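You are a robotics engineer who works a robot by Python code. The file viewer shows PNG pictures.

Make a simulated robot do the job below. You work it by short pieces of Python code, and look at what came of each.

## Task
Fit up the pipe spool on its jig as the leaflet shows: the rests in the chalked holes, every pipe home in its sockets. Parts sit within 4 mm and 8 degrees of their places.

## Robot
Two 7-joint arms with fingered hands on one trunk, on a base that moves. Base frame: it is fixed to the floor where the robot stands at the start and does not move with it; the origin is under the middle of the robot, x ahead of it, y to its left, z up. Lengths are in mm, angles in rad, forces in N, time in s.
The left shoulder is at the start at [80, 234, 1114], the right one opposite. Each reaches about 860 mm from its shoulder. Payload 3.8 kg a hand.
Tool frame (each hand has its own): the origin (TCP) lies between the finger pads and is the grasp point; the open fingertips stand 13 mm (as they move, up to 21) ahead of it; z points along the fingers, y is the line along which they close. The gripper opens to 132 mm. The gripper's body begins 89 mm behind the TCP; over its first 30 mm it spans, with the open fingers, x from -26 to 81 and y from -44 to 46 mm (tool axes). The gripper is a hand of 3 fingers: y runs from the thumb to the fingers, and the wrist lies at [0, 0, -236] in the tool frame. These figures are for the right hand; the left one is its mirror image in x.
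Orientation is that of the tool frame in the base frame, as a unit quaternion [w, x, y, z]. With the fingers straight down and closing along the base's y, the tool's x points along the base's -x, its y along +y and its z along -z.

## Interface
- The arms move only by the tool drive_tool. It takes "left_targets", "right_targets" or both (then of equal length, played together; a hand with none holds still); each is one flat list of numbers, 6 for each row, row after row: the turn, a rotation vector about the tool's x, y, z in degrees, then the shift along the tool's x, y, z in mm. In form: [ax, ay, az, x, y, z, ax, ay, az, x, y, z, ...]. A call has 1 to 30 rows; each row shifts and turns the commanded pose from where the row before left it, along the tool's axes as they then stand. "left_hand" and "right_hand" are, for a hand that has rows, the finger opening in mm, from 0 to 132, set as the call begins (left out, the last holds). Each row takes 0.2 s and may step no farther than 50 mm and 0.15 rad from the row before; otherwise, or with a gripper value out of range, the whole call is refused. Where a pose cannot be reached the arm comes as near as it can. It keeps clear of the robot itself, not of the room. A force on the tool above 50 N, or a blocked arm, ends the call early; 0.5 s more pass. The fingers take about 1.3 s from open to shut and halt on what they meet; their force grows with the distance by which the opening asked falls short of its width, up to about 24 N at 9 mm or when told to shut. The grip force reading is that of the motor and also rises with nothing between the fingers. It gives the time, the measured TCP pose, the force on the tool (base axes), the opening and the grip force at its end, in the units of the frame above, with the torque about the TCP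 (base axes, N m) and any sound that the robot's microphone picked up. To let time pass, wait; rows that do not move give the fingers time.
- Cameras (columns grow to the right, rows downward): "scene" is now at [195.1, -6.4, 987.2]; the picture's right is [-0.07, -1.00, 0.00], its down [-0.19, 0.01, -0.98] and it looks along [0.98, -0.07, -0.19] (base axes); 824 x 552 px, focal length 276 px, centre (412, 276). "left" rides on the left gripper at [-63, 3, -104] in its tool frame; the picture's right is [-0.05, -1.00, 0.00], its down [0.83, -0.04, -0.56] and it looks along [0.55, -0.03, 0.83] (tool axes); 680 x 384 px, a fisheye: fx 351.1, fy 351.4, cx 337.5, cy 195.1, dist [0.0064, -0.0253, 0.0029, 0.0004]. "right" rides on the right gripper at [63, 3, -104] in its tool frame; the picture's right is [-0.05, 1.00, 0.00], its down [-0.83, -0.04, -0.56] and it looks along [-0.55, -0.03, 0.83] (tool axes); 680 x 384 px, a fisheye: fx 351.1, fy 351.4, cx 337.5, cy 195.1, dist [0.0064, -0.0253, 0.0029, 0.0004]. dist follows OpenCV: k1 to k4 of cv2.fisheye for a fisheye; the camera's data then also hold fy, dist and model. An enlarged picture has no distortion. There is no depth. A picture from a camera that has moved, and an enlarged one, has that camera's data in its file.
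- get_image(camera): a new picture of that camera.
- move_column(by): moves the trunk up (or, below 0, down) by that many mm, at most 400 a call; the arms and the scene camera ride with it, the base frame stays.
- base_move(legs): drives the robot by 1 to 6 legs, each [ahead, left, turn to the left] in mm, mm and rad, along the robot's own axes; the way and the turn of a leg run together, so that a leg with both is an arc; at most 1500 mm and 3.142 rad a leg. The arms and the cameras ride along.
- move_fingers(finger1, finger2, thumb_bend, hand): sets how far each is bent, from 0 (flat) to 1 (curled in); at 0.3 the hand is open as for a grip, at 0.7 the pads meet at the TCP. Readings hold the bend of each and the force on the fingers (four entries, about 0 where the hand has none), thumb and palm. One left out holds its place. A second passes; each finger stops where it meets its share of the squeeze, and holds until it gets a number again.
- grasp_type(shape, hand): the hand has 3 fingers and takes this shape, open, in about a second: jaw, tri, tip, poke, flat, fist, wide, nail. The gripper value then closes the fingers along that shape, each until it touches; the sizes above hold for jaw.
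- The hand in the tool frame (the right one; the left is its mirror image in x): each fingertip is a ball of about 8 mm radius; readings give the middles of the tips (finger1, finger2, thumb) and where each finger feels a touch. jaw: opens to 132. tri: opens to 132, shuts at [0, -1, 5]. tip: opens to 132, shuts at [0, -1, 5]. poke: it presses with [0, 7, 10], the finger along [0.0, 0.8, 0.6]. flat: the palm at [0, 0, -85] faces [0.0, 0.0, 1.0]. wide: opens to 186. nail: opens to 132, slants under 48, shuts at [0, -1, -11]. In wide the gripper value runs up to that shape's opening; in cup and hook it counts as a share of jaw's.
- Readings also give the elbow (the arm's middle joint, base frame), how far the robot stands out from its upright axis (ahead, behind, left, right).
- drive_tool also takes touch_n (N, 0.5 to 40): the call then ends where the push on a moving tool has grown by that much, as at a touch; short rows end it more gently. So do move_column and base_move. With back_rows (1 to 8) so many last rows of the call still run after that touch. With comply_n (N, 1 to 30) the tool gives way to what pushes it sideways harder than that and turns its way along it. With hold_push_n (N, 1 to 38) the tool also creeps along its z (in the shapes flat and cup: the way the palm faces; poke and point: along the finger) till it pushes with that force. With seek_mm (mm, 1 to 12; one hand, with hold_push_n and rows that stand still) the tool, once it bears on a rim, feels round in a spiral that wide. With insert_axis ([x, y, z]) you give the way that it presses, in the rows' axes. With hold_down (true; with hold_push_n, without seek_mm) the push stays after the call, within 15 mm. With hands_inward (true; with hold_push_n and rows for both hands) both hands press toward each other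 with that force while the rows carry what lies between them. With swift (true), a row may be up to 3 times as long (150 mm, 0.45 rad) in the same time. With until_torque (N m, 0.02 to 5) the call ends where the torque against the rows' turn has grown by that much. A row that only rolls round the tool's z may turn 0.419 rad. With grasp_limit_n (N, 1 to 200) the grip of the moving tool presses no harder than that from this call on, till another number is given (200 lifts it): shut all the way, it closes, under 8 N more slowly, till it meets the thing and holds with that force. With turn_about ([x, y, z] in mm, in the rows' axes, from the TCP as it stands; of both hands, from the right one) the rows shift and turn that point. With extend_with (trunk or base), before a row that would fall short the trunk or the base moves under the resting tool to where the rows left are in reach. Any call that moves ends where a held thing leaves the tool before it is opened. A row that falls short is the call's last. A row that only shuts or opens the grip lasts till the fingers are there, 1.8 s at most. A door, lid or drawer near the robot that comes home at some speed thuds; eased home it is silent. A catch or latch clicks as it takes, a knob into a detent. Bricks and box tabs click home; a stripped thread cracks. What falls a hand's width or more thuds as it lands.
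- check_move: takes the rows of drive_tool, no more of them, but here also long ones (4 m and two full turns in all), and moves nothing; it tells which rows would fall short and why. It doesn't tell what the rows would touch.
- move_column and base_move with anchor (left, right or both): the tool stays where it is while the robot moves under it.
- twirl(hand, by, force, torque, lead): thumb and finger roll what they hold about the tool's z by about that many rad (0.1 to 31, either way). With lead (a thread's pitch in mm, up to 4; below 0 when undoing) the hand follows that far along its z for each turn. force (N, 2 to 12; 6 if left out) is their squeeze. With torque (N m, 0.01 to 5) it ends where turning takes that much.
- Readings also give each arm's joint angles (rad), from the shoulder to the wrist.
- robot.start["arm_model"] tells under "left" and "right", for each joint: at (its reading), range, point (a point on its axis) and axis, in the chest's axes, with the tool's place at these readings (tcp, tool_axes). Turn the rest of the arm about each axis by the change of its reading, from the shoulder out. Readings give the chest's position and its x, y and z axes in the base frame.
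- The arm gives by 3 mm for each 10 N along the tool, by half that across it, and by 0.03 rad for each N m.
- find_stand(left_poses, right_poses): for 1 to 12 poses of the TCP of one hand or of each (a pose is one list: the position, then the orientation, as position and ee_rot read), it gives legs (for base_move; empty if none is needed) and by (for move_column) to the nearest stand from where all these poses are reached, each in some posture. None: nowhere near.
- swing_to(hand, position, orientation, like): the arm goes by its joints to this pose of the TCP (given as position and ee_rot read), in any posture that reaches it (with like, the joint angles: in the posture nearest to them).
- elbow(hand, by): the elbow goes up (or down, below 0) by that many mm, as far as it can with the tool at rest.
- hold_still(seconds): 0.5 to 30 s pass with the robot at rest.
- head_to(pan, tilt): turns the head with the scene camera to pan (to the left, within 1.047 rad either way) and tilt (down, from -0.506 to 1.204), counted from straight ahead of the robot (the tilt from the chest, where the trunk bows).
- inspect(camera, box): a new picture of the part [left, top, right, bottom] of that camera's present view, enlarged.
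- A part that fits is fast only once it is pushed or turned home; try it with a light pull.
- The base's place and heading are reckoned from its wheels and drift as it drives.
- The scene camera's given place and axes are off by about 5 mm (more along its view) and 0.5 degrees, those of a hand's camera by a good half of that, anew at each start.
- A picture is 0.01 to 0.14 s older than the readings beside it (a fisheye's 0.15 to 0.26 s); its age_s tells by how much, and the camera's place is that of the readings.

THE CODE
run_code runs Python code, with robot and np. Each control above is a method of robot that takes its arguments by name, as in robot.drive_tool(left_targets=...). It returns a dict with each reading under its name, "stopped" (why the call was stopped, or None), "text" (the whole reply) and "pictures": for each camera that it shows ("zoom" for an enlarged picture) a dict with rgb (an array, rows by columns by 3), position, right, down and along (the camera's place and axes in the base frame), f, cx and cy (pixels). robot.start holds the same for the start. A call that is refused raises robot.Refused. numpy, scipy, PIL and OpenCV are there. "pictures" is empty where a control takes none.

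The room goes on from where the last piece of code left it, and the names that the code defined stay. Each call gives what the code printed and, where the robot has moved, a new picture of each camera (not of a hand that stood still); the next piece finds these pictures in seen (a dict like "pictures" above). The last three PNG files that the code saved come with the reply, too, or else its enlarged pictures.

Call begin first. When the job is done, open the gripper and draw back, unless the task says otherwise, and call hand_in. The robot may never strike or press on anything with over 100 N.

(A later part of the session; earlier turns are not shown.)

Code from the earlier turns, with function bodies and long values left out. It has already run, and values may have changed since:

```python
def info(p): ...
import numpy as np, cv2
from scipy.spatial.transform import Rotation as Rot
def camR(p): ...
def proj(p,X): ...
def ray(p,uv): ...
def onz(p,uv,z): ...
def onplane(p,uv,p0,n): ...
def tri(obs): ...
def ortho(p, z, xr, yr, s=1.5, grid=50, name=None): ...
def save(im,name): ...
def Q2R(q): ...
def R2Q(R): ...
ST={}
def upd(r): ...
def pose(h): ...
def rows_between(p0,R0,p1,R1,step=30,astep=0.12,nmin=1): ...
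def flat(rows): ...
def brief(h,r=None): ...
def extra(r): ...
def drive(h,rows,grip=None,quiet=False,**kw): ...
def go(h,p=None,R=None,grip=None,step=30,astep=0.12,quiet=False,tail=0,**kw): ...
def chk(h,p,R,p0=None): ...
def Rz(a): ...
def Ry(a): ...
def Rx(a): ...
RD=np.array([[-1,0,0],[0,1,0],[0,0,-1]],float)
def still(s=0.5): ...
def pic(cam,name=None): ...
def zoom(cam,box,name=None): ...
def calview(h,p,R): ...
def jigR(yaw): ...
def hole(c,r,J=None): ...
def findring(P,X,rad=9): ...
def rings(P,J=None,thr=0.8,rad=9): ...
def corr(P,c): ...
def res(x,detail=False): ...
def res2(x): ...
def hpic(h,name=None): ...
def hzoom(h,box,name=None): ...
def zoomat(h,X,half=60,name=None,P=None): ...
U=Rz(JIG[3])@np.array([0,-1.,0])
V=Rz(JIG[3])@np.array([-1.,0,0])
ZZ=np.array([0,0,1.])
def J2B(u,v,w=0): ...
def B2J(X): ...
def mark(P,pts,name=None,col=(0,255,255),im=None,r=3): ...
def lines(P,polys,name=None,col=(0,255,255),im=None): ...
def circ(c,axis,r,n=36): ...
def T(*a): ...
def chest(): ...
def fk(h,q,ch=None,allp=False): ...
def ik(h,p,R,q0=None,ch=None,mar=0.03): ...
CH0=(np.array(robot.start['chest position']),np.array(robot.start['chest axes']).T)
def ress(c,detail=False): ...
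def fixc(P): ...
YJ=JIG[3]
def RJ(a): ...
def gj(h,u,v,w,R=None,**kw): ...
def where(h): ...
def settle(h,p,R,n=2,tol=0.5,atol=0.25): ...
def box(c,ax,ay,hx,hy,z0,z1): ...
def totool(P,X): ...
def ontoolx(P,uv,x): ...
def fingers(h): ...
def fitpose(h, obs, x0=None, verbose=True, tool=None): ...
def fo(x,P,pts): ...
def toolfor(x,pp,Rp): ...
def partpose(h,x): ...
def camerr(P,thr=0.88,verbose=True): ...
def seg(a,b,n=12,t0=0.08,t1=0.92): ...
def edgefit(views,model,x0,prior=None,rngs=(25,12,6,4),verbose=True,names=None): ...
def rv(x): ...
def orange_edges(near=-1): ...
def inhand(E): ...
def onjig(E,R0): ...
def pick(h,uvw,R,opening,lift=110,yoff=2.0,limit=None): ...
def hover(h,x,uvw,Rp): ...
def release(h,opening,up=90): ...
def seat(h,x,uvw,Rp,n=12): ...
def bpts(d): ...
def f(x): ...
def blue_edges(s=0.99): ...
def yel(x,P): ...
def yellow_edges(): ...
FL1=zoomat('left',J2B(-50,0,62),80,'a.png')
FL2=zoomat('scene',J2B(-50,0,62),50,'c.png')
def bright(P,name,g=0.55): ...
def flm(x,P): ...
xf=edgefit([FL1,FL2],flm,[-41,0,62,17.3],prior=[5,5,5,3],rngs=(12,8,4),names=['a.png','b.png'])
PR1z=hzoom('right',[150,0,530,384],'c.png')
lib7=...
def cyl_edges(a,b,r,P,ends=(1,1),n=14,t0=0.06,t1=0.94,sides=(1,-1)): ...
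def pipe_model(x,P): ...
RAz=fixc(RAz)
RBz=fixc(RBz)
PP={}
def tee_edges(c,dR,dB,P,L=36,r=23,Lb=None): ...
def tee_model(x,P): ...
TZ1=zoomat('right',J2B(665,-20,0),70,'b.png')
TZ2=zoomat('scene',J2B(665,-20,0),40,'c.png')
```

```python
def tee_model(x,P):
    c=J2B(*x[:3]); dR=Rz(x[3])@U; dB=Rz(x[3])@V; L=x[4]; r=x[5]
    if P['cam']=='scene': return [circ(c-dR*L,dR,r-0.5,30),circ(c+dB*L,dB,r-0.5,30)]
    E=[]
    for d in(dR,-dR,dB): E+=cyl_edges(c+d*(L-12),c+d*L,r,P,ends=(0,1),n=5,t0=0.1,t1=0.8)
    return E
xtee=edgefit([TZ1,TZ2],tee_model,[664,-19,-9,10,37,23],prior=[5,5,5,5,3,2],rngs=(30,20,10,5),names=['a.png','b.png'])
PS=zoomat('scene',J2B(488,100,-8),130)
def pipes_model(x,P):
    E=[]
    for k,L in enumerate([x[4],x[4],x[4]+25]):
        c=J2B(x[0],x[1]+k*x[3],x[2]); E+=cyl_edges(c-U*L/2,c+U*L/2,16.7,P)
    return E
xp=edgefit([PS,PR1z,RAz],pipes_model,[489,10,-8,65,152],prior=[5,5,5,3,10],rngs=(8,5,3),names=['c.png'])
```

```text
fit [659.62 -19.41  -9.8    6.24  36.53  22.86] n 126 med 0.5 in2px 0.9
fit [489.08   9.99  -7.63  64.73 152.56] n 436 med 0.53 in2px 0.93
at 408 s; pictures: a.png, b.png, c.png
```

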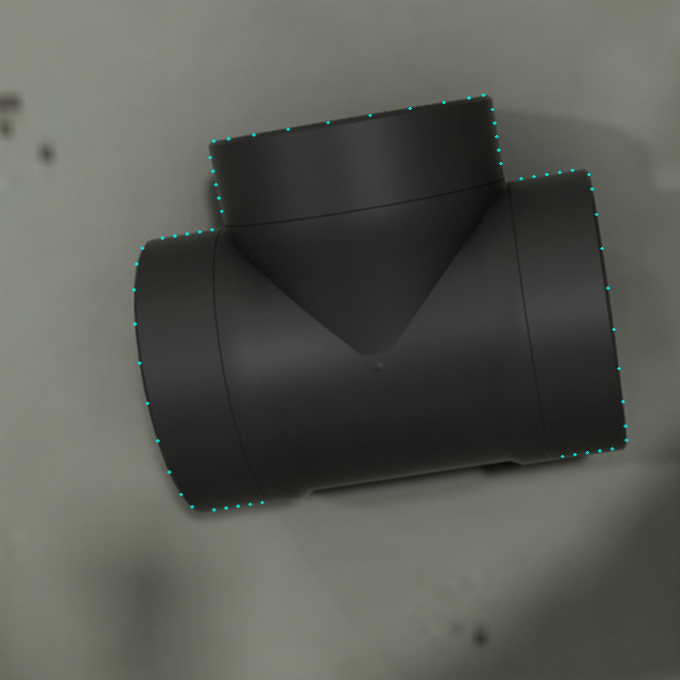

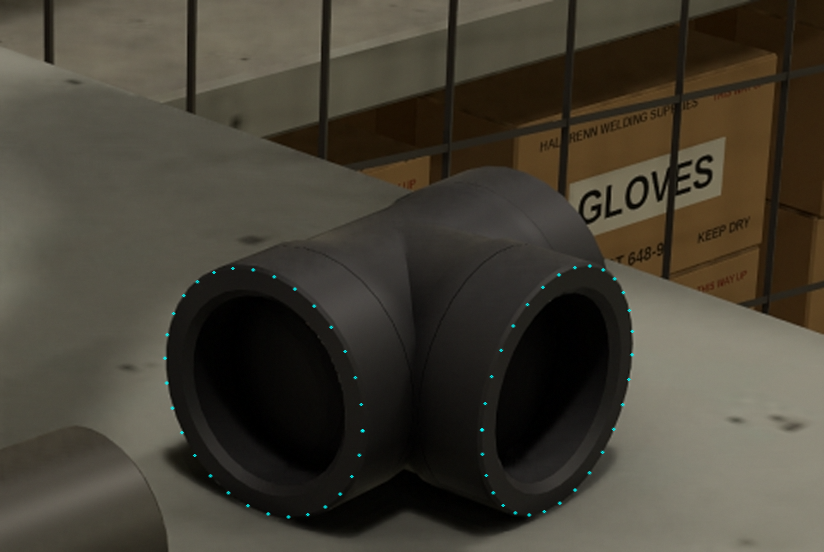

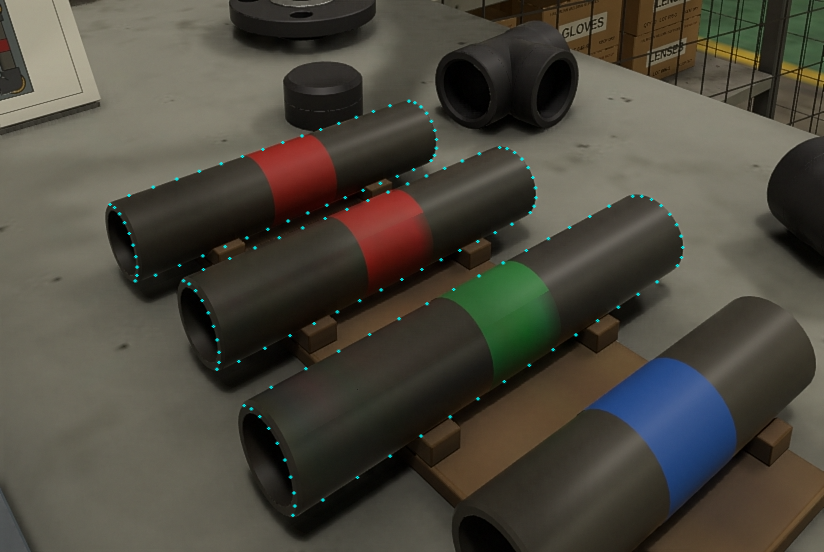

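```python
CHH=chest(); CHL=(np.array([32.5,0.3,1103.2]),CH0[1]); CHM=(np.array([4.5,-1.5,1160.1]),np.array([[0.9701,0,-0.2426],[0,1,0],[0.2426,0,0.9701]]).T)
qr=[1.6,0.8,-1.1,1.5,1.8,-1.6,-1.5]
def tiltU(a): return Rot.from_rotvec(np.radians(a)*V).as_matrix()   # +a: fingers point toward -U or +U (printed)
print(tiltU(10)@np.array([0,0,-1.])@U)
for nm,ch in(('high',CHH),('mid',CHM),('low',CHL)):
    for yaw in(90,-90):
        for u in(25,40):
            o=[]
            for t in(0,8,15):
                R=tiltU(-t)@RJ(yaw)
                if R[:,2]@U>0: R=tiltU(t)@RJ(yaw)
                q,e=ik('right',J2B(u,0,68),R,qr[:6]+[-1.5 if yaw>0 else 1.5],ch); o.append((round(e,1),round(q[3],2),round(q[6],2)))
            print(nm,yaw,u,o)
```

```text
0.1736481776669303
high 90 25 [(12.0, np.float64(0.19), np.float64(-2.24)), (0.0, np.float64(0.44), np.float64(-2.14)), (0.0, np.float64(0.75), np.float64(-2.03))]
high 90 40 [(5.0, np.float64(0.19), np.float64(-2.25)), (0.0, np.float64(0.63), np.float64(-2.06)), (0.0, np.float64(0.85), np.float64(-1.99))]
high -90 25 [(12.0, np.float64(0.19), np.float64(0.91)), (0.0, np.float64(0.44), np.float64(1.0)), (0.0, np.float64(0.75), np.float64(1.12))]
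high -90 40 [(5.0, np.float64(0.19), np.float64(0.89)), (0.0, np.float64(0.63), np.float64(1.08)), (0.0, np.float64(0.85), np.float64(1.15))]
mid 90 25 [(1.8, np.float64(0.2), np.float64(-2.21)), (0.0, np.float64(0.71), np.float64(-1.97)), (0.0, np.float64(0.92), np.float64(-1.9))]
mid 90 40 [(0.0, np.float64(0.51), np.float64(-2.06)), (0.0, np.float64(0.83), np.float64(-1.93)), (0.0, np.float64(1.01), np.float64(-1.88))]
mid -90 25 [(1.8, np.float64(0.2), np.float64(0.93)), (0.0, np.float64(0.71), np.float64(1.17)), (0.0, np.float64(0.92), np.float64(1.24))]
mid -90 40 [(0.0, np.float64(0.51), np.float64(1.08)), (0.0, np.float64(0.83), np.float64(1.21)), (0.0, np.float64(1.01), np.float64(1.26))]
low 90 25 [(0.0, np.float64(0.64), np.float64(-1.94)), (0.0, np.float64(0.91), np.float64(-1.83)), (0.0, np.float64(1.08), np.float64(-1.78))]
low 90 40 [(0.0, np.float64(0.78), np.float64(-1.88)), (0.0, np.float64(1.01), np.float64(-1.8)), (0.0, np.float64(1.16), np.float64(-1.75))]
low -90 25 [(0.0, np.float64(0.64), np.float64(1.2)), (0.0, np.float64(0.91), np.float64(1.31)), (0.0, np.float64(1.08), np.float64(1.37))]
low -90 40 [(0.0, np.float64(0.78), np.float64(1.26)), (0.0, np.float64(1.01), np.float64(1.34)), (0.0, np.float64(1.16), np.float64(1.39))]
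at 408 s; pictures: none, as the robot has not moved
```

```python
gj('right',489,40,190,RJ(45),quiet=True,step=40,astep=0.14,grip=46); gj('left',-120,120,230,RJ(-30),quiet=True)
r=upd(robot.move_column(by=-60)); print(ST['chest position'],r['stopped']); where('left'); where('right')
RP=tiltU(-4)@RJ(90)
gj('right',489,10,70,RP); still(0.6); fingers('right')
Z=hzoom('right',[150,0,530,384])
def pipe_fixed(L):
    def m(x,P):
        c=J2B(*x[:3]); d=Rz(x[3])@U
        return cyl_edges(c-d*L/2,c+d*L/2,16.7,P)
    return m
xt=edgefit([Z],pipe_fixed(152.5),[489,10,-7.6,0],prior=[3,3,0.5,2],rngs=(12,6,4),names=['a.png'])
```

```text
[25.7, -0.1, 1120.7] None
left uvw [-120.5   120.32  172.86] yaw -30.02 z [0.005, 0.0026, -1.0]
right uvw [489.61  39.79 130.76] yaw 44.88 z [0.0063, 0.0001, -1.0]
right t 414.1 p [ 456.3 -278.9  961. ] z [0.005, 0.066, -0.998] y [-0.995, 0.103, 0.002] F [-0.2, 0.3, 0.3] T [-0.01, 0.0, -0.03] w 45.6 gf 0.0 stop: None
   err [-0.5  -1.03 -2.74] ang 0.29 q [1.381, 1.381, -0.695, 1.95, 1.7, -1.744, -2.124]
  bend [0.56, 0.56, 0.56] ff [0.1, 0.0, 0.1, 0.0, 0.0, 0.0] tips [[12.3, 31.3, 5.0], [-12.0, 30.8, 5.5], [-0.3, -31.9, 3.8]]
fit [490.02   9.82  -7.65   0.14] n 40 med 0.42 in2px 1.0
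at 415 s; pictures: scene, right, left, a.png
```

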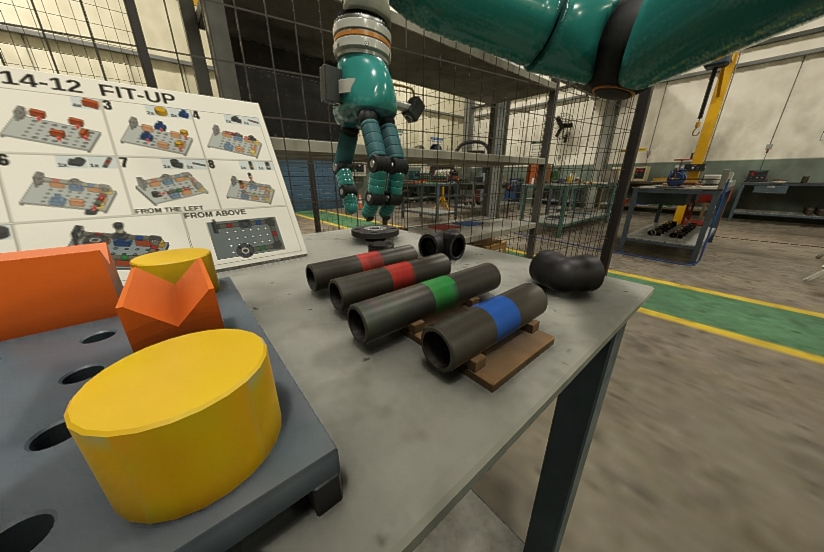

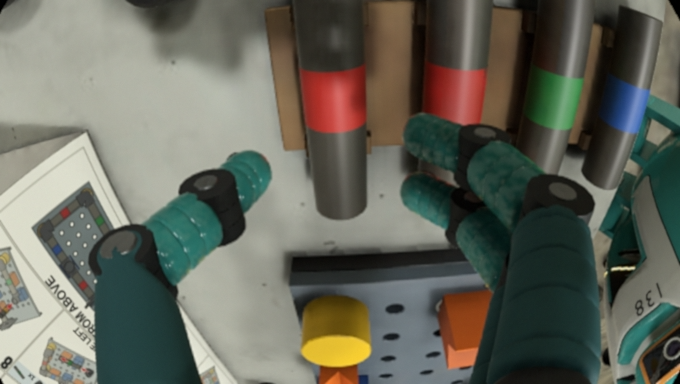

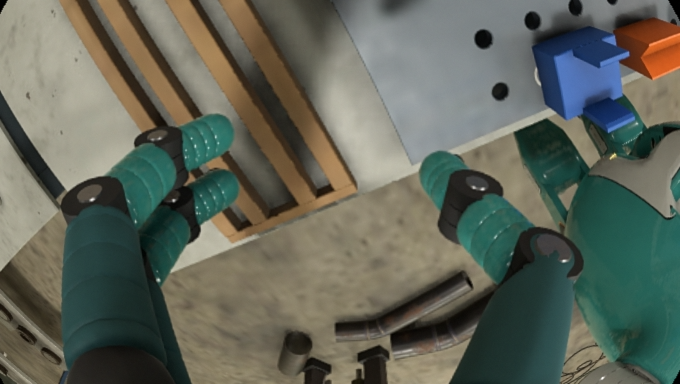

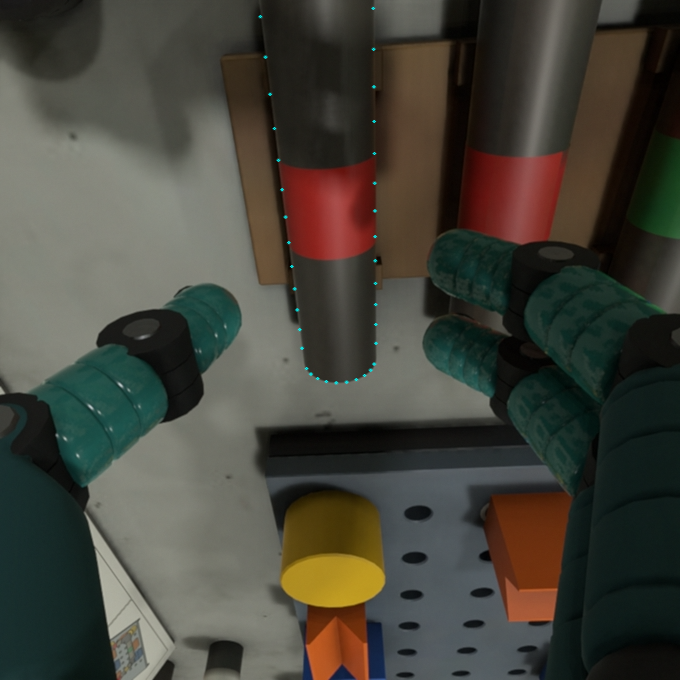

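```python
pick('right',(492,xt[1],-2.2),RP,44,lift=0,yoff=1.0)
p,R=pose('right')
def rel(h,pp,Rp):
    p,R=pose(h); return np.r_[R.T@(np.array(pp)-p),np.degrees(Rot.from_matrix(R.T@Rp).as_rotvec())]
xo=rel('right',J2B(xt[0],xt[1],-7.6),RJ(90)); print(xo)
go('right',p+[0,0,30],R,step=10,quiet=True); go('right',p+[0,0,150],R,step=25); still(0.6); print(ST['right_mean force'],ST['right_wrist_torque']); fingers('right')
def pipe_inhand(L,h=None):
    def m(x,P):
        p,R=P['tool'] if 'tool' in P else pose(h); c=p+R@x[:3]; d=R@rv(x[3:6])[:,0]
        return cyl_edges(c-d*L/2,c+d*L/2,16.7,P,n=20)
    return m
robot.head_to(pan=-0.6,tilt=0.1); still()
Z=hzoom('right',[150,0,530,384]); S=zoomat('scene',pose('right')[0],70)
x2=edgefit([Z,S],pipe_inhand(152.5,'right'),xo,prior=[2,3,3,0.01,3,3],rngs=(12,6,4),names=['a.png','b.png'])
```

```text
right uvw [492.18  10.38  -2.94] yaw 90.06 z [0.0063, 0.0704, -0.9975]
right t 420.3 p [ 456.4 -281.   890.5] z [0.006, 0.07, -0.997] y [-0.995, 0.099, 0.001] F [0.9, 0.2, -0.3] T [-0.01, -0.01, 0.03] w 28.5 gf 23.9 stop: None
  bend [0.62, 0.62, 0.61] ff [10.5, 10.5, 0.0, 0.1, 21.9, 0.0] tips [[11.7, 21.7, 4.6], [-12.2, 22.5, 5.4], [-0.2, -21.6, 4.4]]
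[-1.82 -0.27  4.5   0.04  4.05  0.06]
right t 422.7 p [ 456.2 -280.7 1038.5] z [0.006, 0.068, -0.998] y [-0.995, 0.102, 0.001] F [-0.1, 0.2, -2.9] T [0.0, 0.0, 0.01] w 28.5 gf 24.2 stop: None
   err [-0.2  0.3 -2. ] ang 0.23 q [1.639, 1.431, -0.778, 1.876, 1.848, -1.838, -2.131]
[-0.03, -0.12, -3.13] [-0.04, 0.02, -0.01]
  bend [0.62, 0.62, 0.61] ff [10.6, 10.5, 0.1, 0.1, 21.1, 0.1] tips [[11.7, 21.7, 4.6], [-12.2, 22.5, 5.4], [-0.2, -21.6, 4.4]]
fit [-3.71  0.24  6.5   0.04  4.09  0.2 ] n 113 med 0.78 in2px 0.77
at 425 s; pictures: scene, right, a.png, b.png
```

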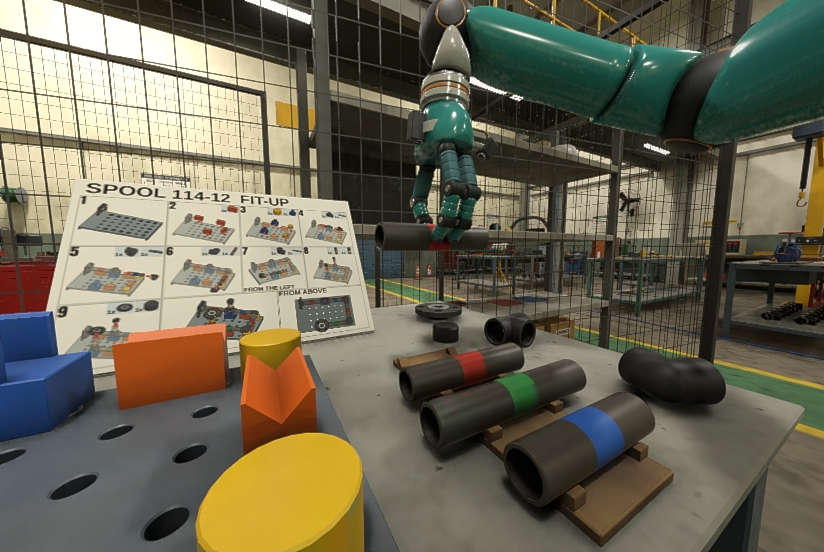

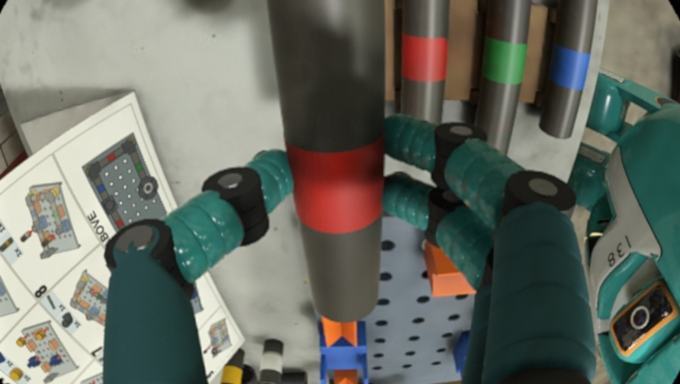

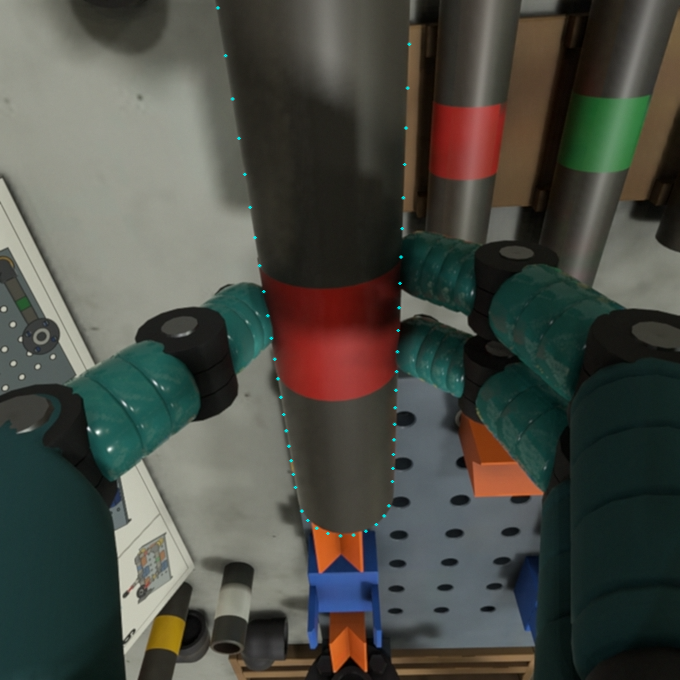

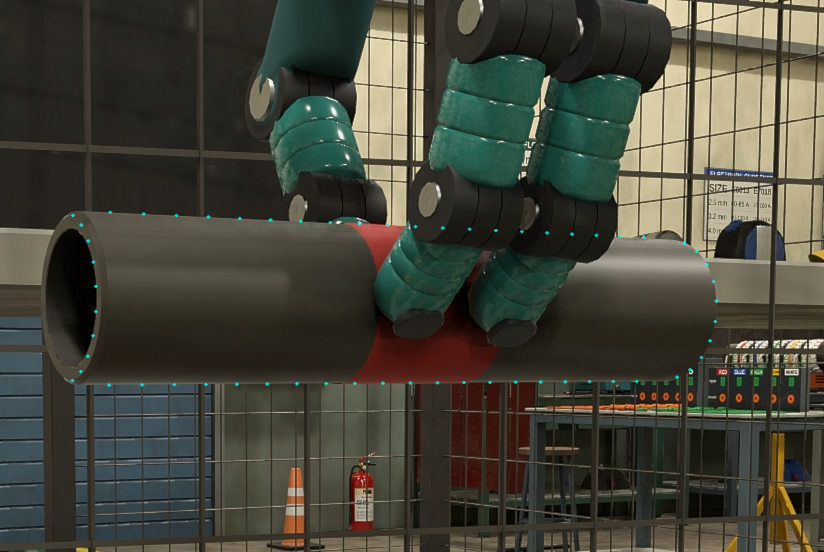

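```python
xo=np.array([-3,0.2,5.6,0.0,4.07,0.15])
robot.head_to(pan=0.4,tilt=0.2)
pt,Rt=toolfor(xo,J2B(250,10,140),RJ(90)); go('right',pt,Rt,step=40,quiet=True)
pt,Rt=toolfor(xo,J2B(43,0,130),RJ(90)); go('right',pt,Rt,step=30)
hover('right',xo,(43,0,72),RJ(90)); brief('right'); print(ST['right_joint angles'])
S=zoomat('scene',J2B(20,0,62),70,'a.png'); Z=hzoom('right',[200,110,470,380],'b.png')
```

```text
right t 430.2 p [ 512.6  159.9 1028.5] z [0.001, 0.074, -0.997] y [-0.995, 0.101, 0.007] F [-0.2, 1.0, -3.0] T [-0.02, -0.03, 0.01] w 28.5 gf 23.9 stop: None
   err [ 1.44 -1.61 -0.61] ang 0.47 q [2.187, 0.162, -1.138, 0.808, 1.653, -1.716, -1.901]
right uvw [46.44 -0.76 77.26] yaw 90.06 z [0.0051, 0.0747, -0.9972]
part at [43.03 -0.54 71.9 ]
right t 433.9 p [511.7 161.4 971. ] z [0.005, 0.075, -0.997] y [-0.995, 0.099, 0.002] F [0.1, -0.3, -3.7] T [0.02, 0.0, 0.02] w 28.5 gf 23.3 stop: None
[2.112, 0.176, -1.206, 0.913, 1.637, -1.62, -1.847]
at 434 s; pictures: scene, right, a.png, b.png
```

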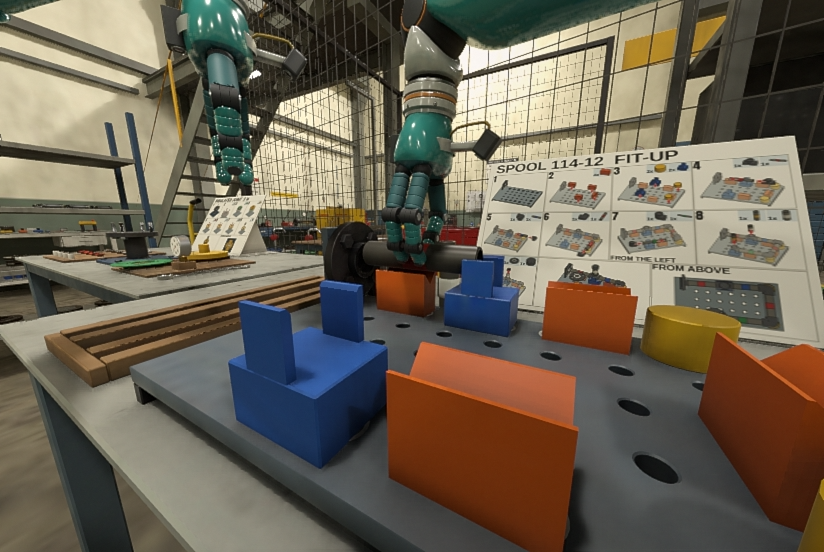

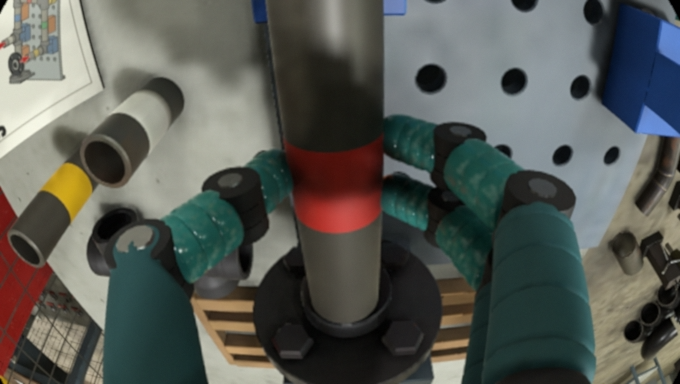

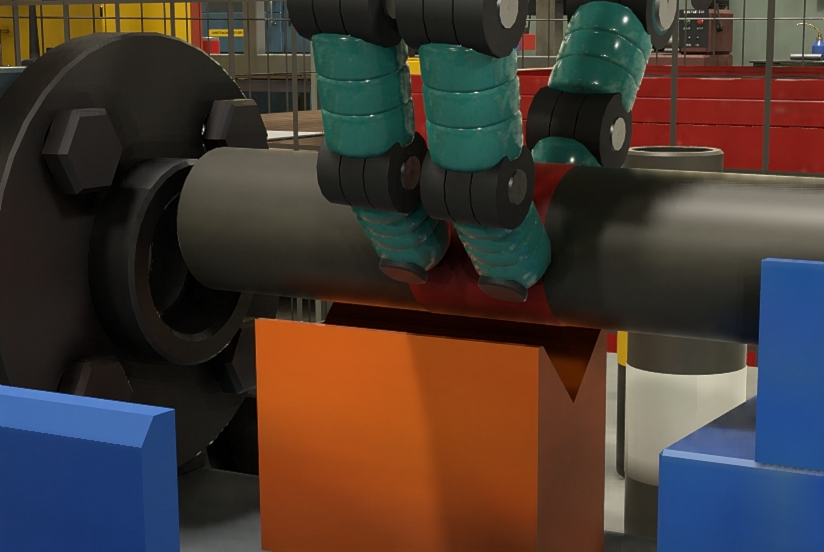

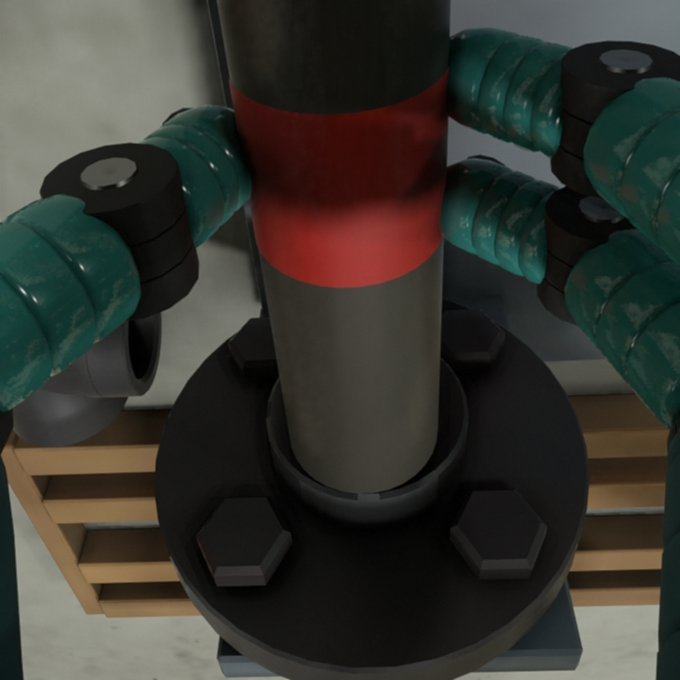

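```python
def FJ(h,k='_mean force'):
    F=np.array(ST[h+k]); return np.array([F@U,F@V,F[2]])
def rep(h,x,r=None):
    st=r['stopped'] if r else None
    still(0.5); p,R=partpose(h,x)
    print('part',B2J(p),'F(u,v,w)',FJ(h),'T',ST[h+'_wrist_torque'],'w',ST[h+'_grip_width'],'|',(st or '')[:60])
def nudge(h,d,step=1.5,**kw):
    p,R=pose(h); d=np.array(d,float); D=d[0]*U+d[1]*V+d[2]*ZZ; n=max(1,int(np.ceil(np.linalg.norm(D)/step)))
    return drive(h,[[0,0,0]+list(R.T@D/n)]*n,quiet=True,**kw)
r=nudge('right',(0,1,-13),touch_n=3.5); rep('right',xo,r)
S=zoomat('scene',J2B(0,0,62),50,'a.png')
```

```text
part [41.76 -0.21 61.3 ] F(u,v,w) [ 0.29 -0.34 -2.14] T [-0.04, 0.03, -0.05] w 28.6 | stopped in row 9 (right hand): the force on the tool changed
at 437 s; pictures: scene, right, a.png
```

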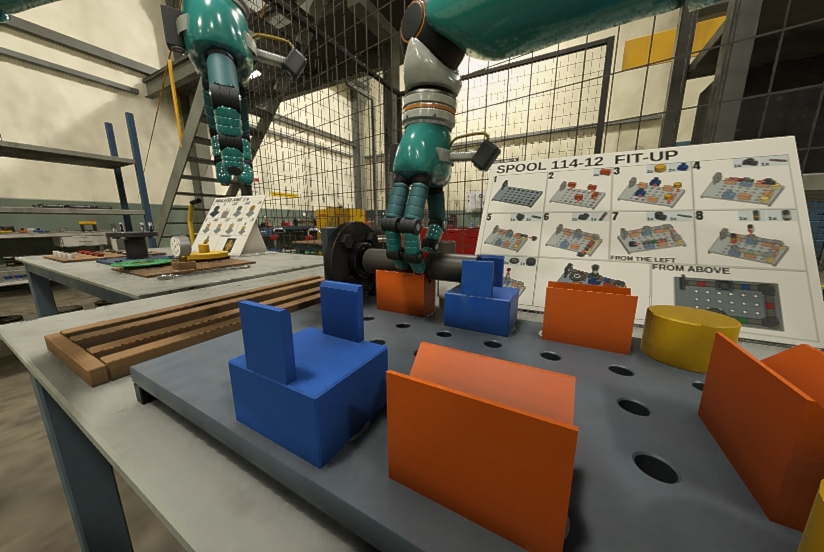

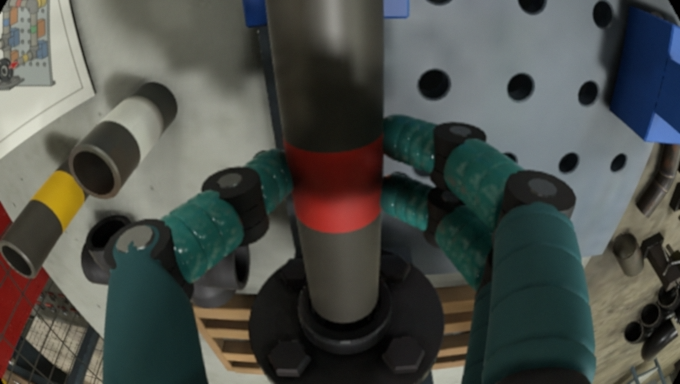

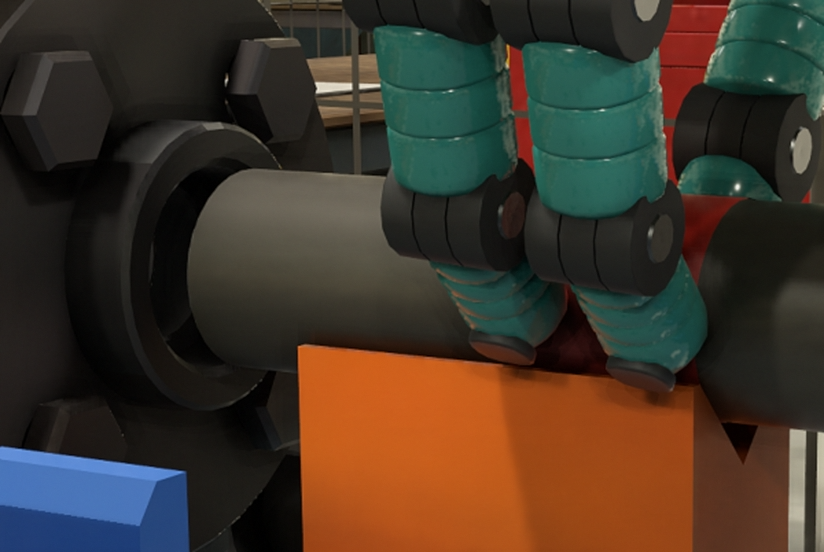

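```python
for i in range(4):
    r=nudge('right',(-6,0,0),touch_n=10); rep('right',xo,r)
    if r['stopped']: break
S=zoomat('scene',J2B(0,0,62),50,'a.png')
```

```text
part [36.47  1.11 60.8 ] F(u,v,w) [-0.01 -0.33 -2.66] T [-0.04, -0.01, 0.01] w 28.6 | 
part [29.84  0.16 61.9 ] F(u,v,w) [ 0.02  0.22 -2.55] T [-0.01, -0.01, -0.01] w 28.6 | 
part [24.27 -0.28 61.  ] F(u,v,w) [ 0.12 -0.51 -2.49] T [-0.05, 0.01, -0.04] w 28.2 | 
part [23.15  1.05 62.57] F(u,v,w) [ 4.12  0.23 -2.46] T [0.01, 0.0, 0.0] w 28.6 | stopped in row 4 (right hand): the force on the tool changed
at 444 s; pictures: scene, right, a.png
```

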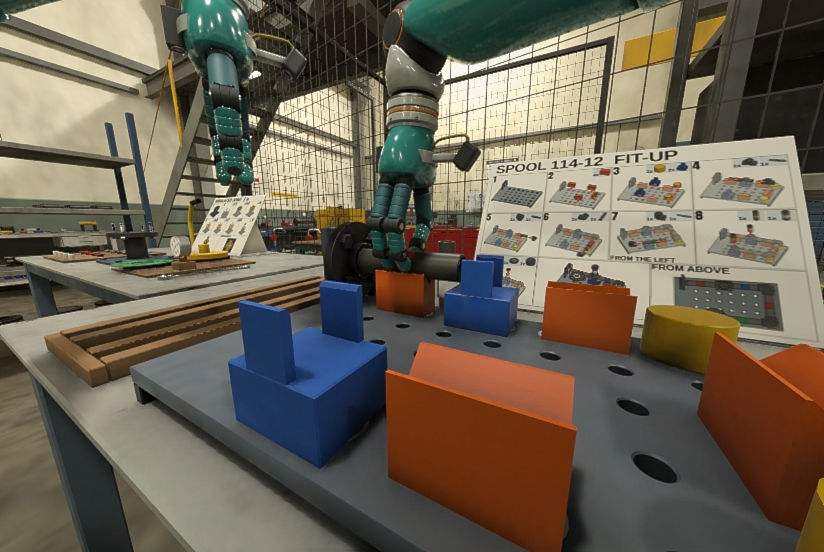

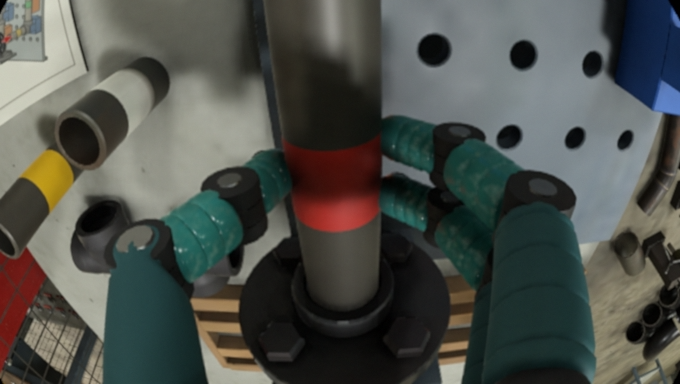

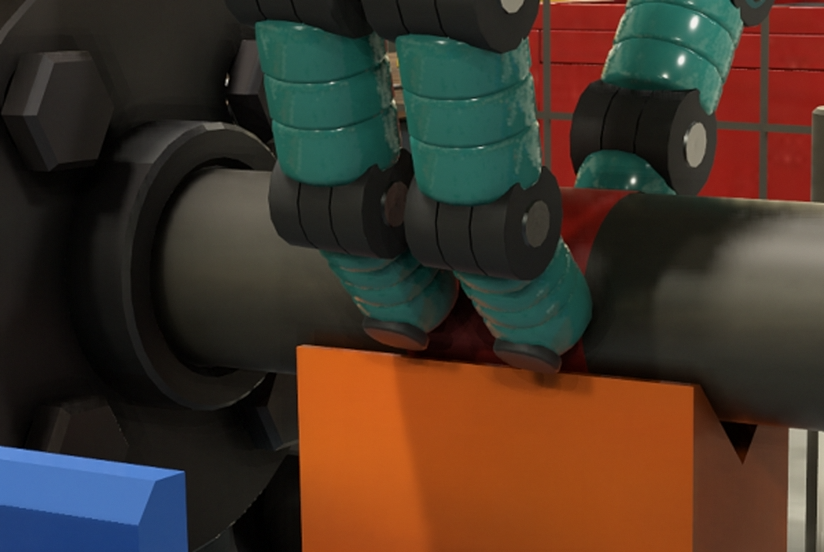

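```python
r=nudge('right',(-5,0,0),step=1,touch_n=14); rep('right',xo,r)
S2_=zoomat('scene',J2B(0,0,62),50,'a.png')
r=nudge('right',(2,0,0),step=1); rep('right',xo,r)
```

```text
part [22.62  0.81 62.47] F(u,v,w) [13.15  2.66 -0.62] T [-0.04, 0.08, 0.02] w 28.1 | 
part [22.71  0.8  62.47] F(u,v,w) [12.12  2.66 -0.85] T [-0.04, 0.05, 0.01] w 28.0 |
at 447 s; pictures: scene, a.png
```

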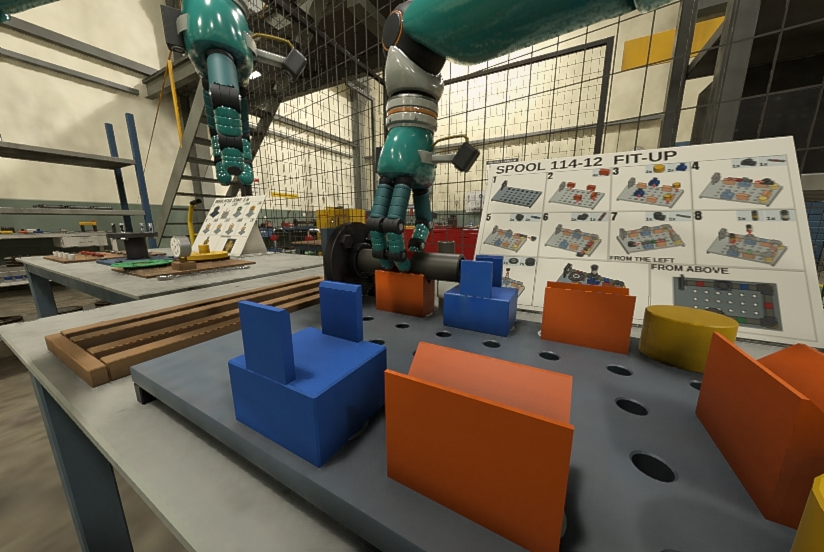

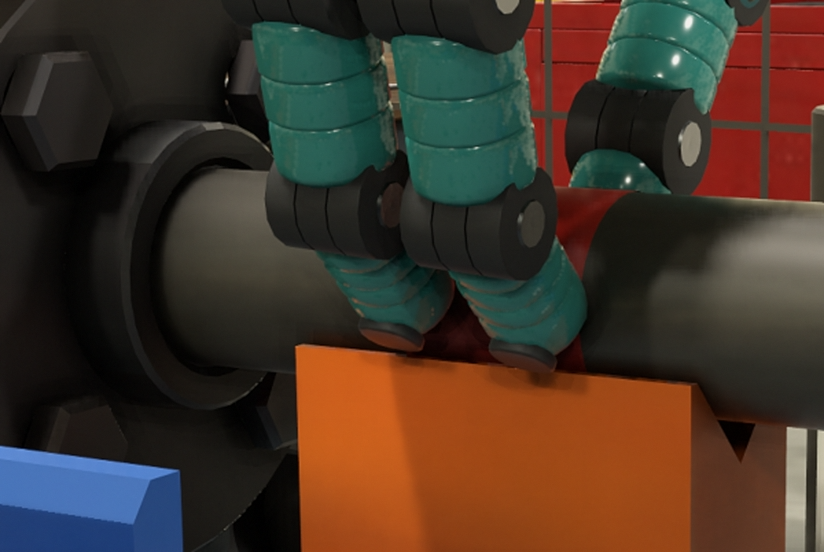

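```python
r=nudge('right',(1.5,0,0),step=1); rep('right',xo,r)
release('right',50,90)
Z=hzoom('right',[150,0,530,384]); S=zoomat('scene',J2B(20,0,62),70)
def pm(x,P):
    c=J2B(*x[:3]); return cyl_edges(c-U*76.25,c+U*76.25,16.7,P,ends=(0,1),t0=0.2)
xx=edgefit([Z,S],pm,[24,0,62],prior=[3,3,3],rngs=(12,6,4),names=['a.png','b.png'])
```

```text
part [22.9   0.88 62.58] F(u,v,w) [ 8.91  1.38 -0.57] T [-0.05, 0.04, -0.04] w 28.0 | 
right t 450.1 p [512.2 181.1 961.9] z [0.005, 0.069, -0.998] y [-0.995, 0.096, 0.002] F [0.6, -0.6, -0.2] T [0.0, 0.0, 0.01] w 49.4 gf 0.0 stop: None
right uvw [ 23.15   0.47 157.06] yaw 90.13 z [0.0061, 0.0677, -0.9977]
fit [26.02  0.25 61.27] n 56 med 0.44 in2px 0.96
at 452 s; pictures: scene, right, a.png, b.png
```

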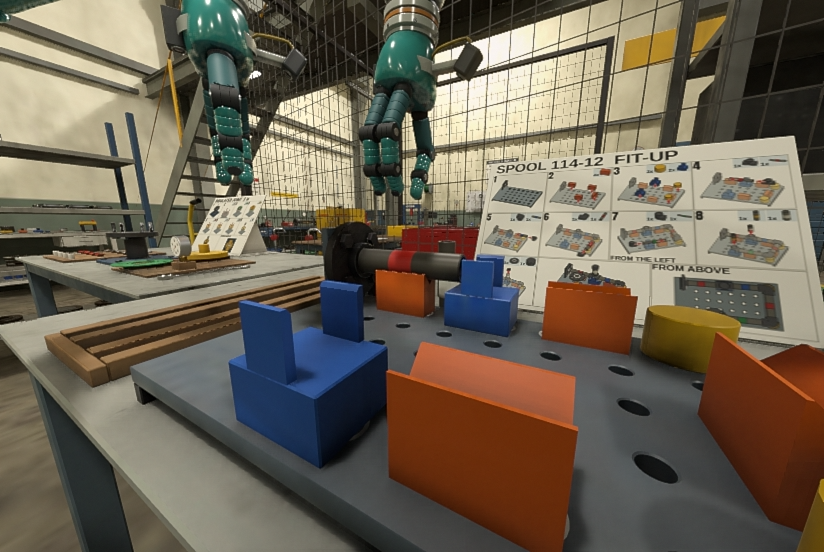

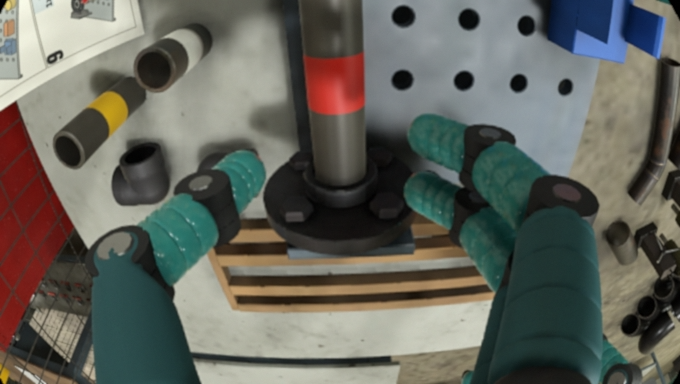

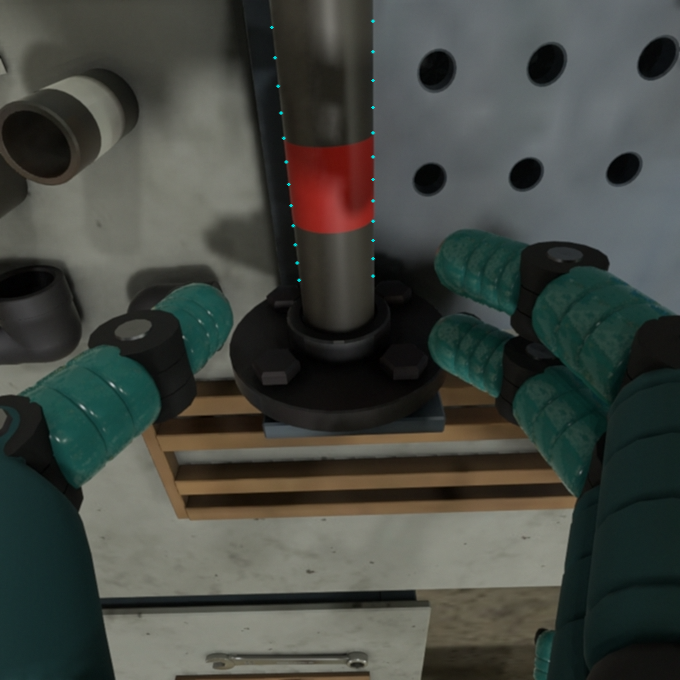

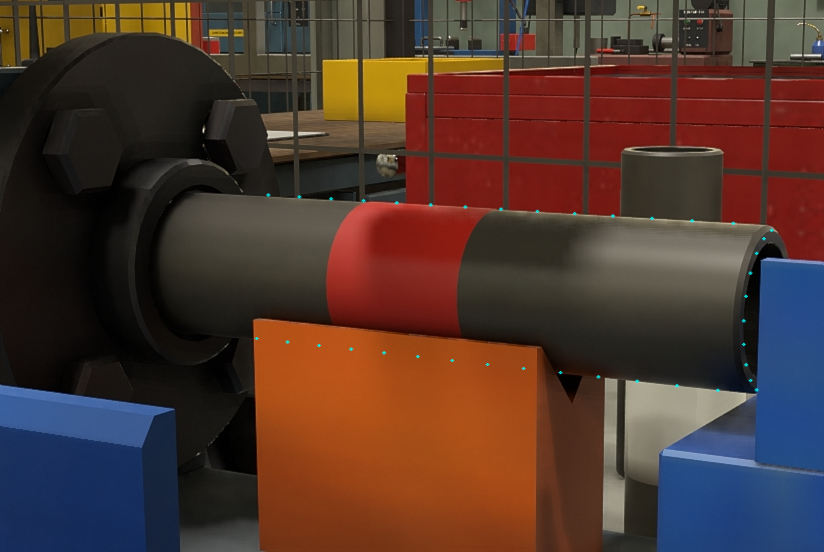

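```python
gj('right',300,60,170,RJ(60),quiet=True,step=40,astep=0.14,grip=96)
RT0=RJ(6.24)
gj('right',659.6,-19.4,150,RT0,quiet=True,step=40,astep=0.14); gj('right',659.6,-19.4,75,RT0); still(0.6); fingers('right')
robot.head_to(pan=-0.95,tilt=0.1); still()
TZ1=zoomat('right',J2B(659.6,-19.4,-5),100); TZ2=zoomat('scene',J2B(659.6,-19.4,0),40)
xtee=edgefit([TZ1,TZ2],tee_model,xtee,prior=[3,3,1,3,0.3,0.2],rngs=(20,10,5),names=['a.png','b.png'])
xt1=edgefit([TZ1],tee_model,xtee,prior=[3,3,0.3,3,0.1,0.1],rngs=(20,10,5))
```

```text
right t 457.8 p [ 469.9 -451.   968. ] z [-0.002, 0.002, -1.0] y [-0.012, 1.0, 0.002] F [0.0, -0.4, -0.2] T [0.01, 0.0, -0.01] w 93.6 gf 0.0 stop: None
   err [ 0.89 -0.45 -0.74] ang 0.24 q [1.655, 1.724, -1.194, 1.681, 1.805, -1.578, -1.211]
  bend [0.41, 0.41, 0.42] ff [0.0, 0.0, 0.1, 0.0, 0.0, 0.0] tips [[11.6, 55.8, 5.3], [-11.9, 54.2, 5.5], [0.3, -57.1, 4.0]]
fit [659.31 -18.71  -9.65   6.17  36.55  22.86] n 124 med 0.46 in2px 0.92
fit [659.32 -18.71  -9.59   6.14  36.57  22.87] n 66 med 0.18 in2px 0.97
at 461 s; pictures: scene, right, a.png, b.png
```

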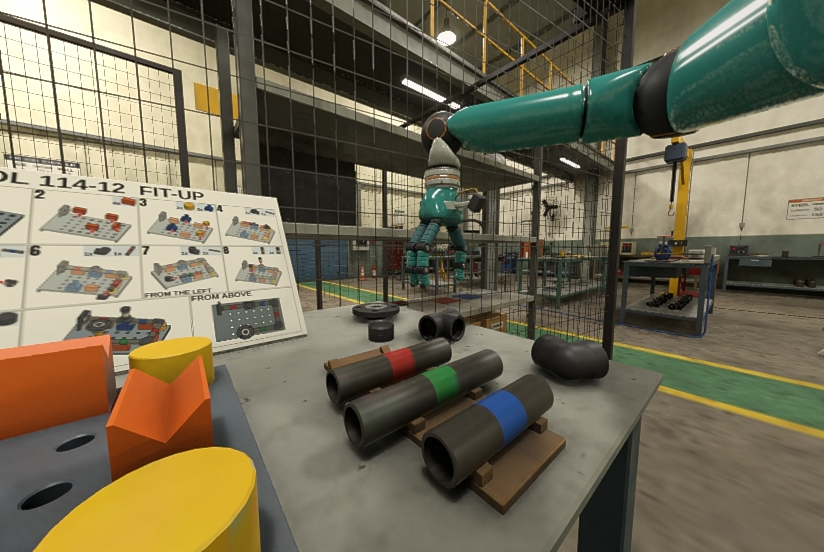

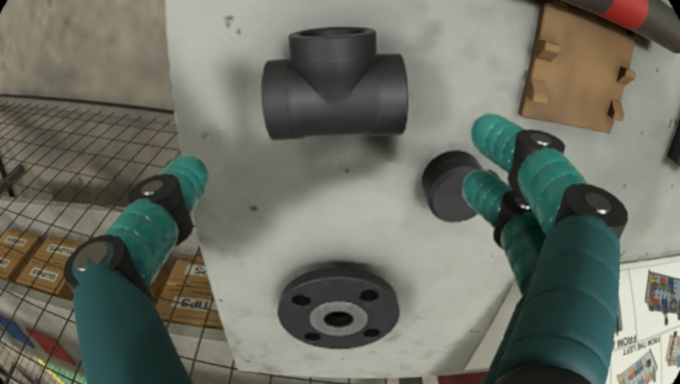

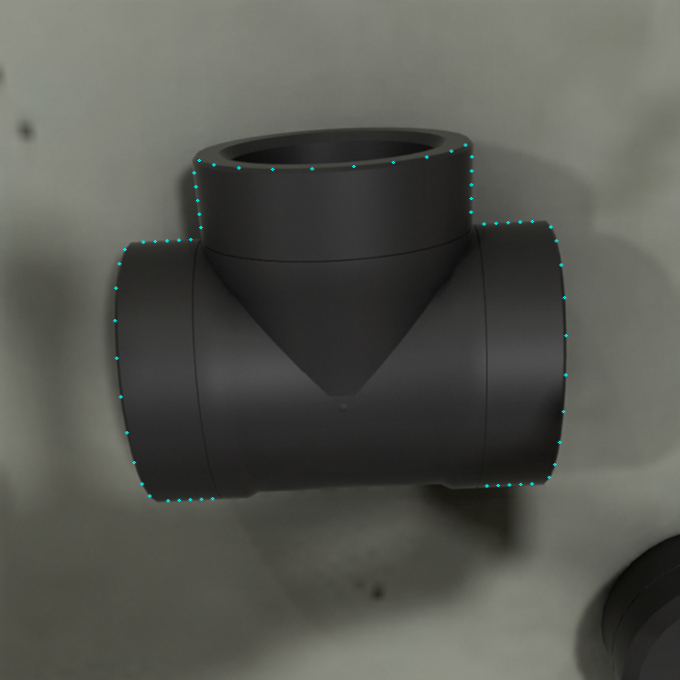

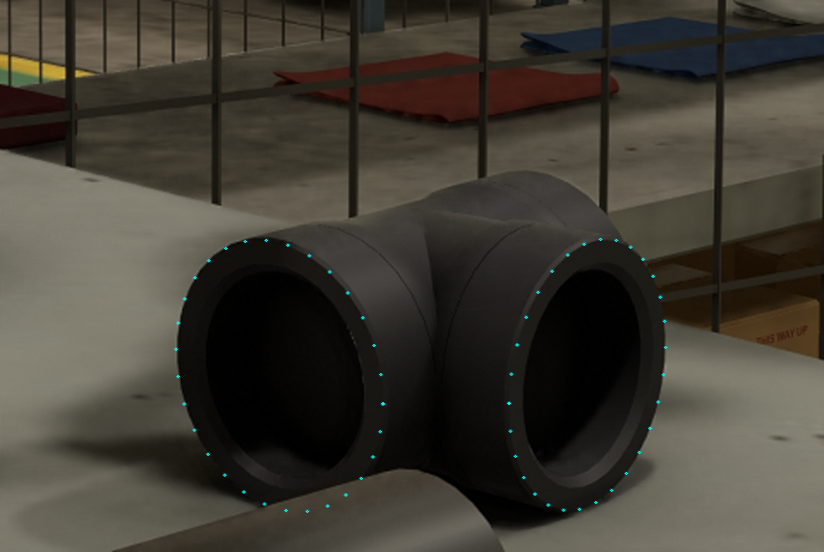

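```python
pick('right',(659.3,-18.7,9.2),RJ(6.15),90,lift=0,yoff=0.5)
still(); print(ST['right_touch'])
def tee_inhand(h):
    def m(x,P):
        p,R=pose(h) if ('tool' not in P or P['cam']!=h) else P['tool']; c=p+R@x[:3]; Rb=R@rv(x[3:6]); dB=Rb[:,0]; dR=Rb[:,1]; E=[]
        for d in(dR,-dR,dB): E+=cyl_edges(c+d*24.5,c+d*36.55,22.86,P,ends=(0,1),n=5,t0=0.1,t1=0.8)
        return E
    return m
xT=rel('right',J2B(*xt1[:3]),RJ(6.15)); print(xT)
Z=hzoom('right',[200,30,470,300]); S=zoomat('scene',J2B(659.6,-19.4,10),40,'b.png')
x2=edgefit([Z],tee_inhand('right'),xT,prior=[3,3,3,5,5,5],rngs=(20,10,5),names=['a.png'])
```

```text
right uvw [659.73 -20.6    8.16] yaw 6.53 z [-0.0, 0.004, -1.0]
right t 466.2 p [ 468.8 -450.2  902.1] z [-0.002, 0.006, -1.0] y [-0.01, 1.0, 0.006] F [-0.1, -0.3, 0.2] T [0.12, -0.01, -0.03] w 65.3 gf 24.4 stop: None
  bend [0.51, 0.51, 0.5] ff [11.3, 12.0, 0.0, 0.0, 22.9, 0.0] tips [[10.8, 39.5, 4.5], [-12.2, 39.8, 4.8], [-0.1, -42.5, 4.0]]
[[13.0, 34.7, 3.6], [-13.0, 34.9, 4.7], [-0.1, -37.7, -1.5]]
[ 0.55 -0.11 17.95  0.34  0.    0.15]
fit [-0.02 -0.16 17.36  0.7  -1.94  0.16] n 66 med 0.5 in2px 0.86
at 467 s; pictures: scene, right, b.png, a.png
```

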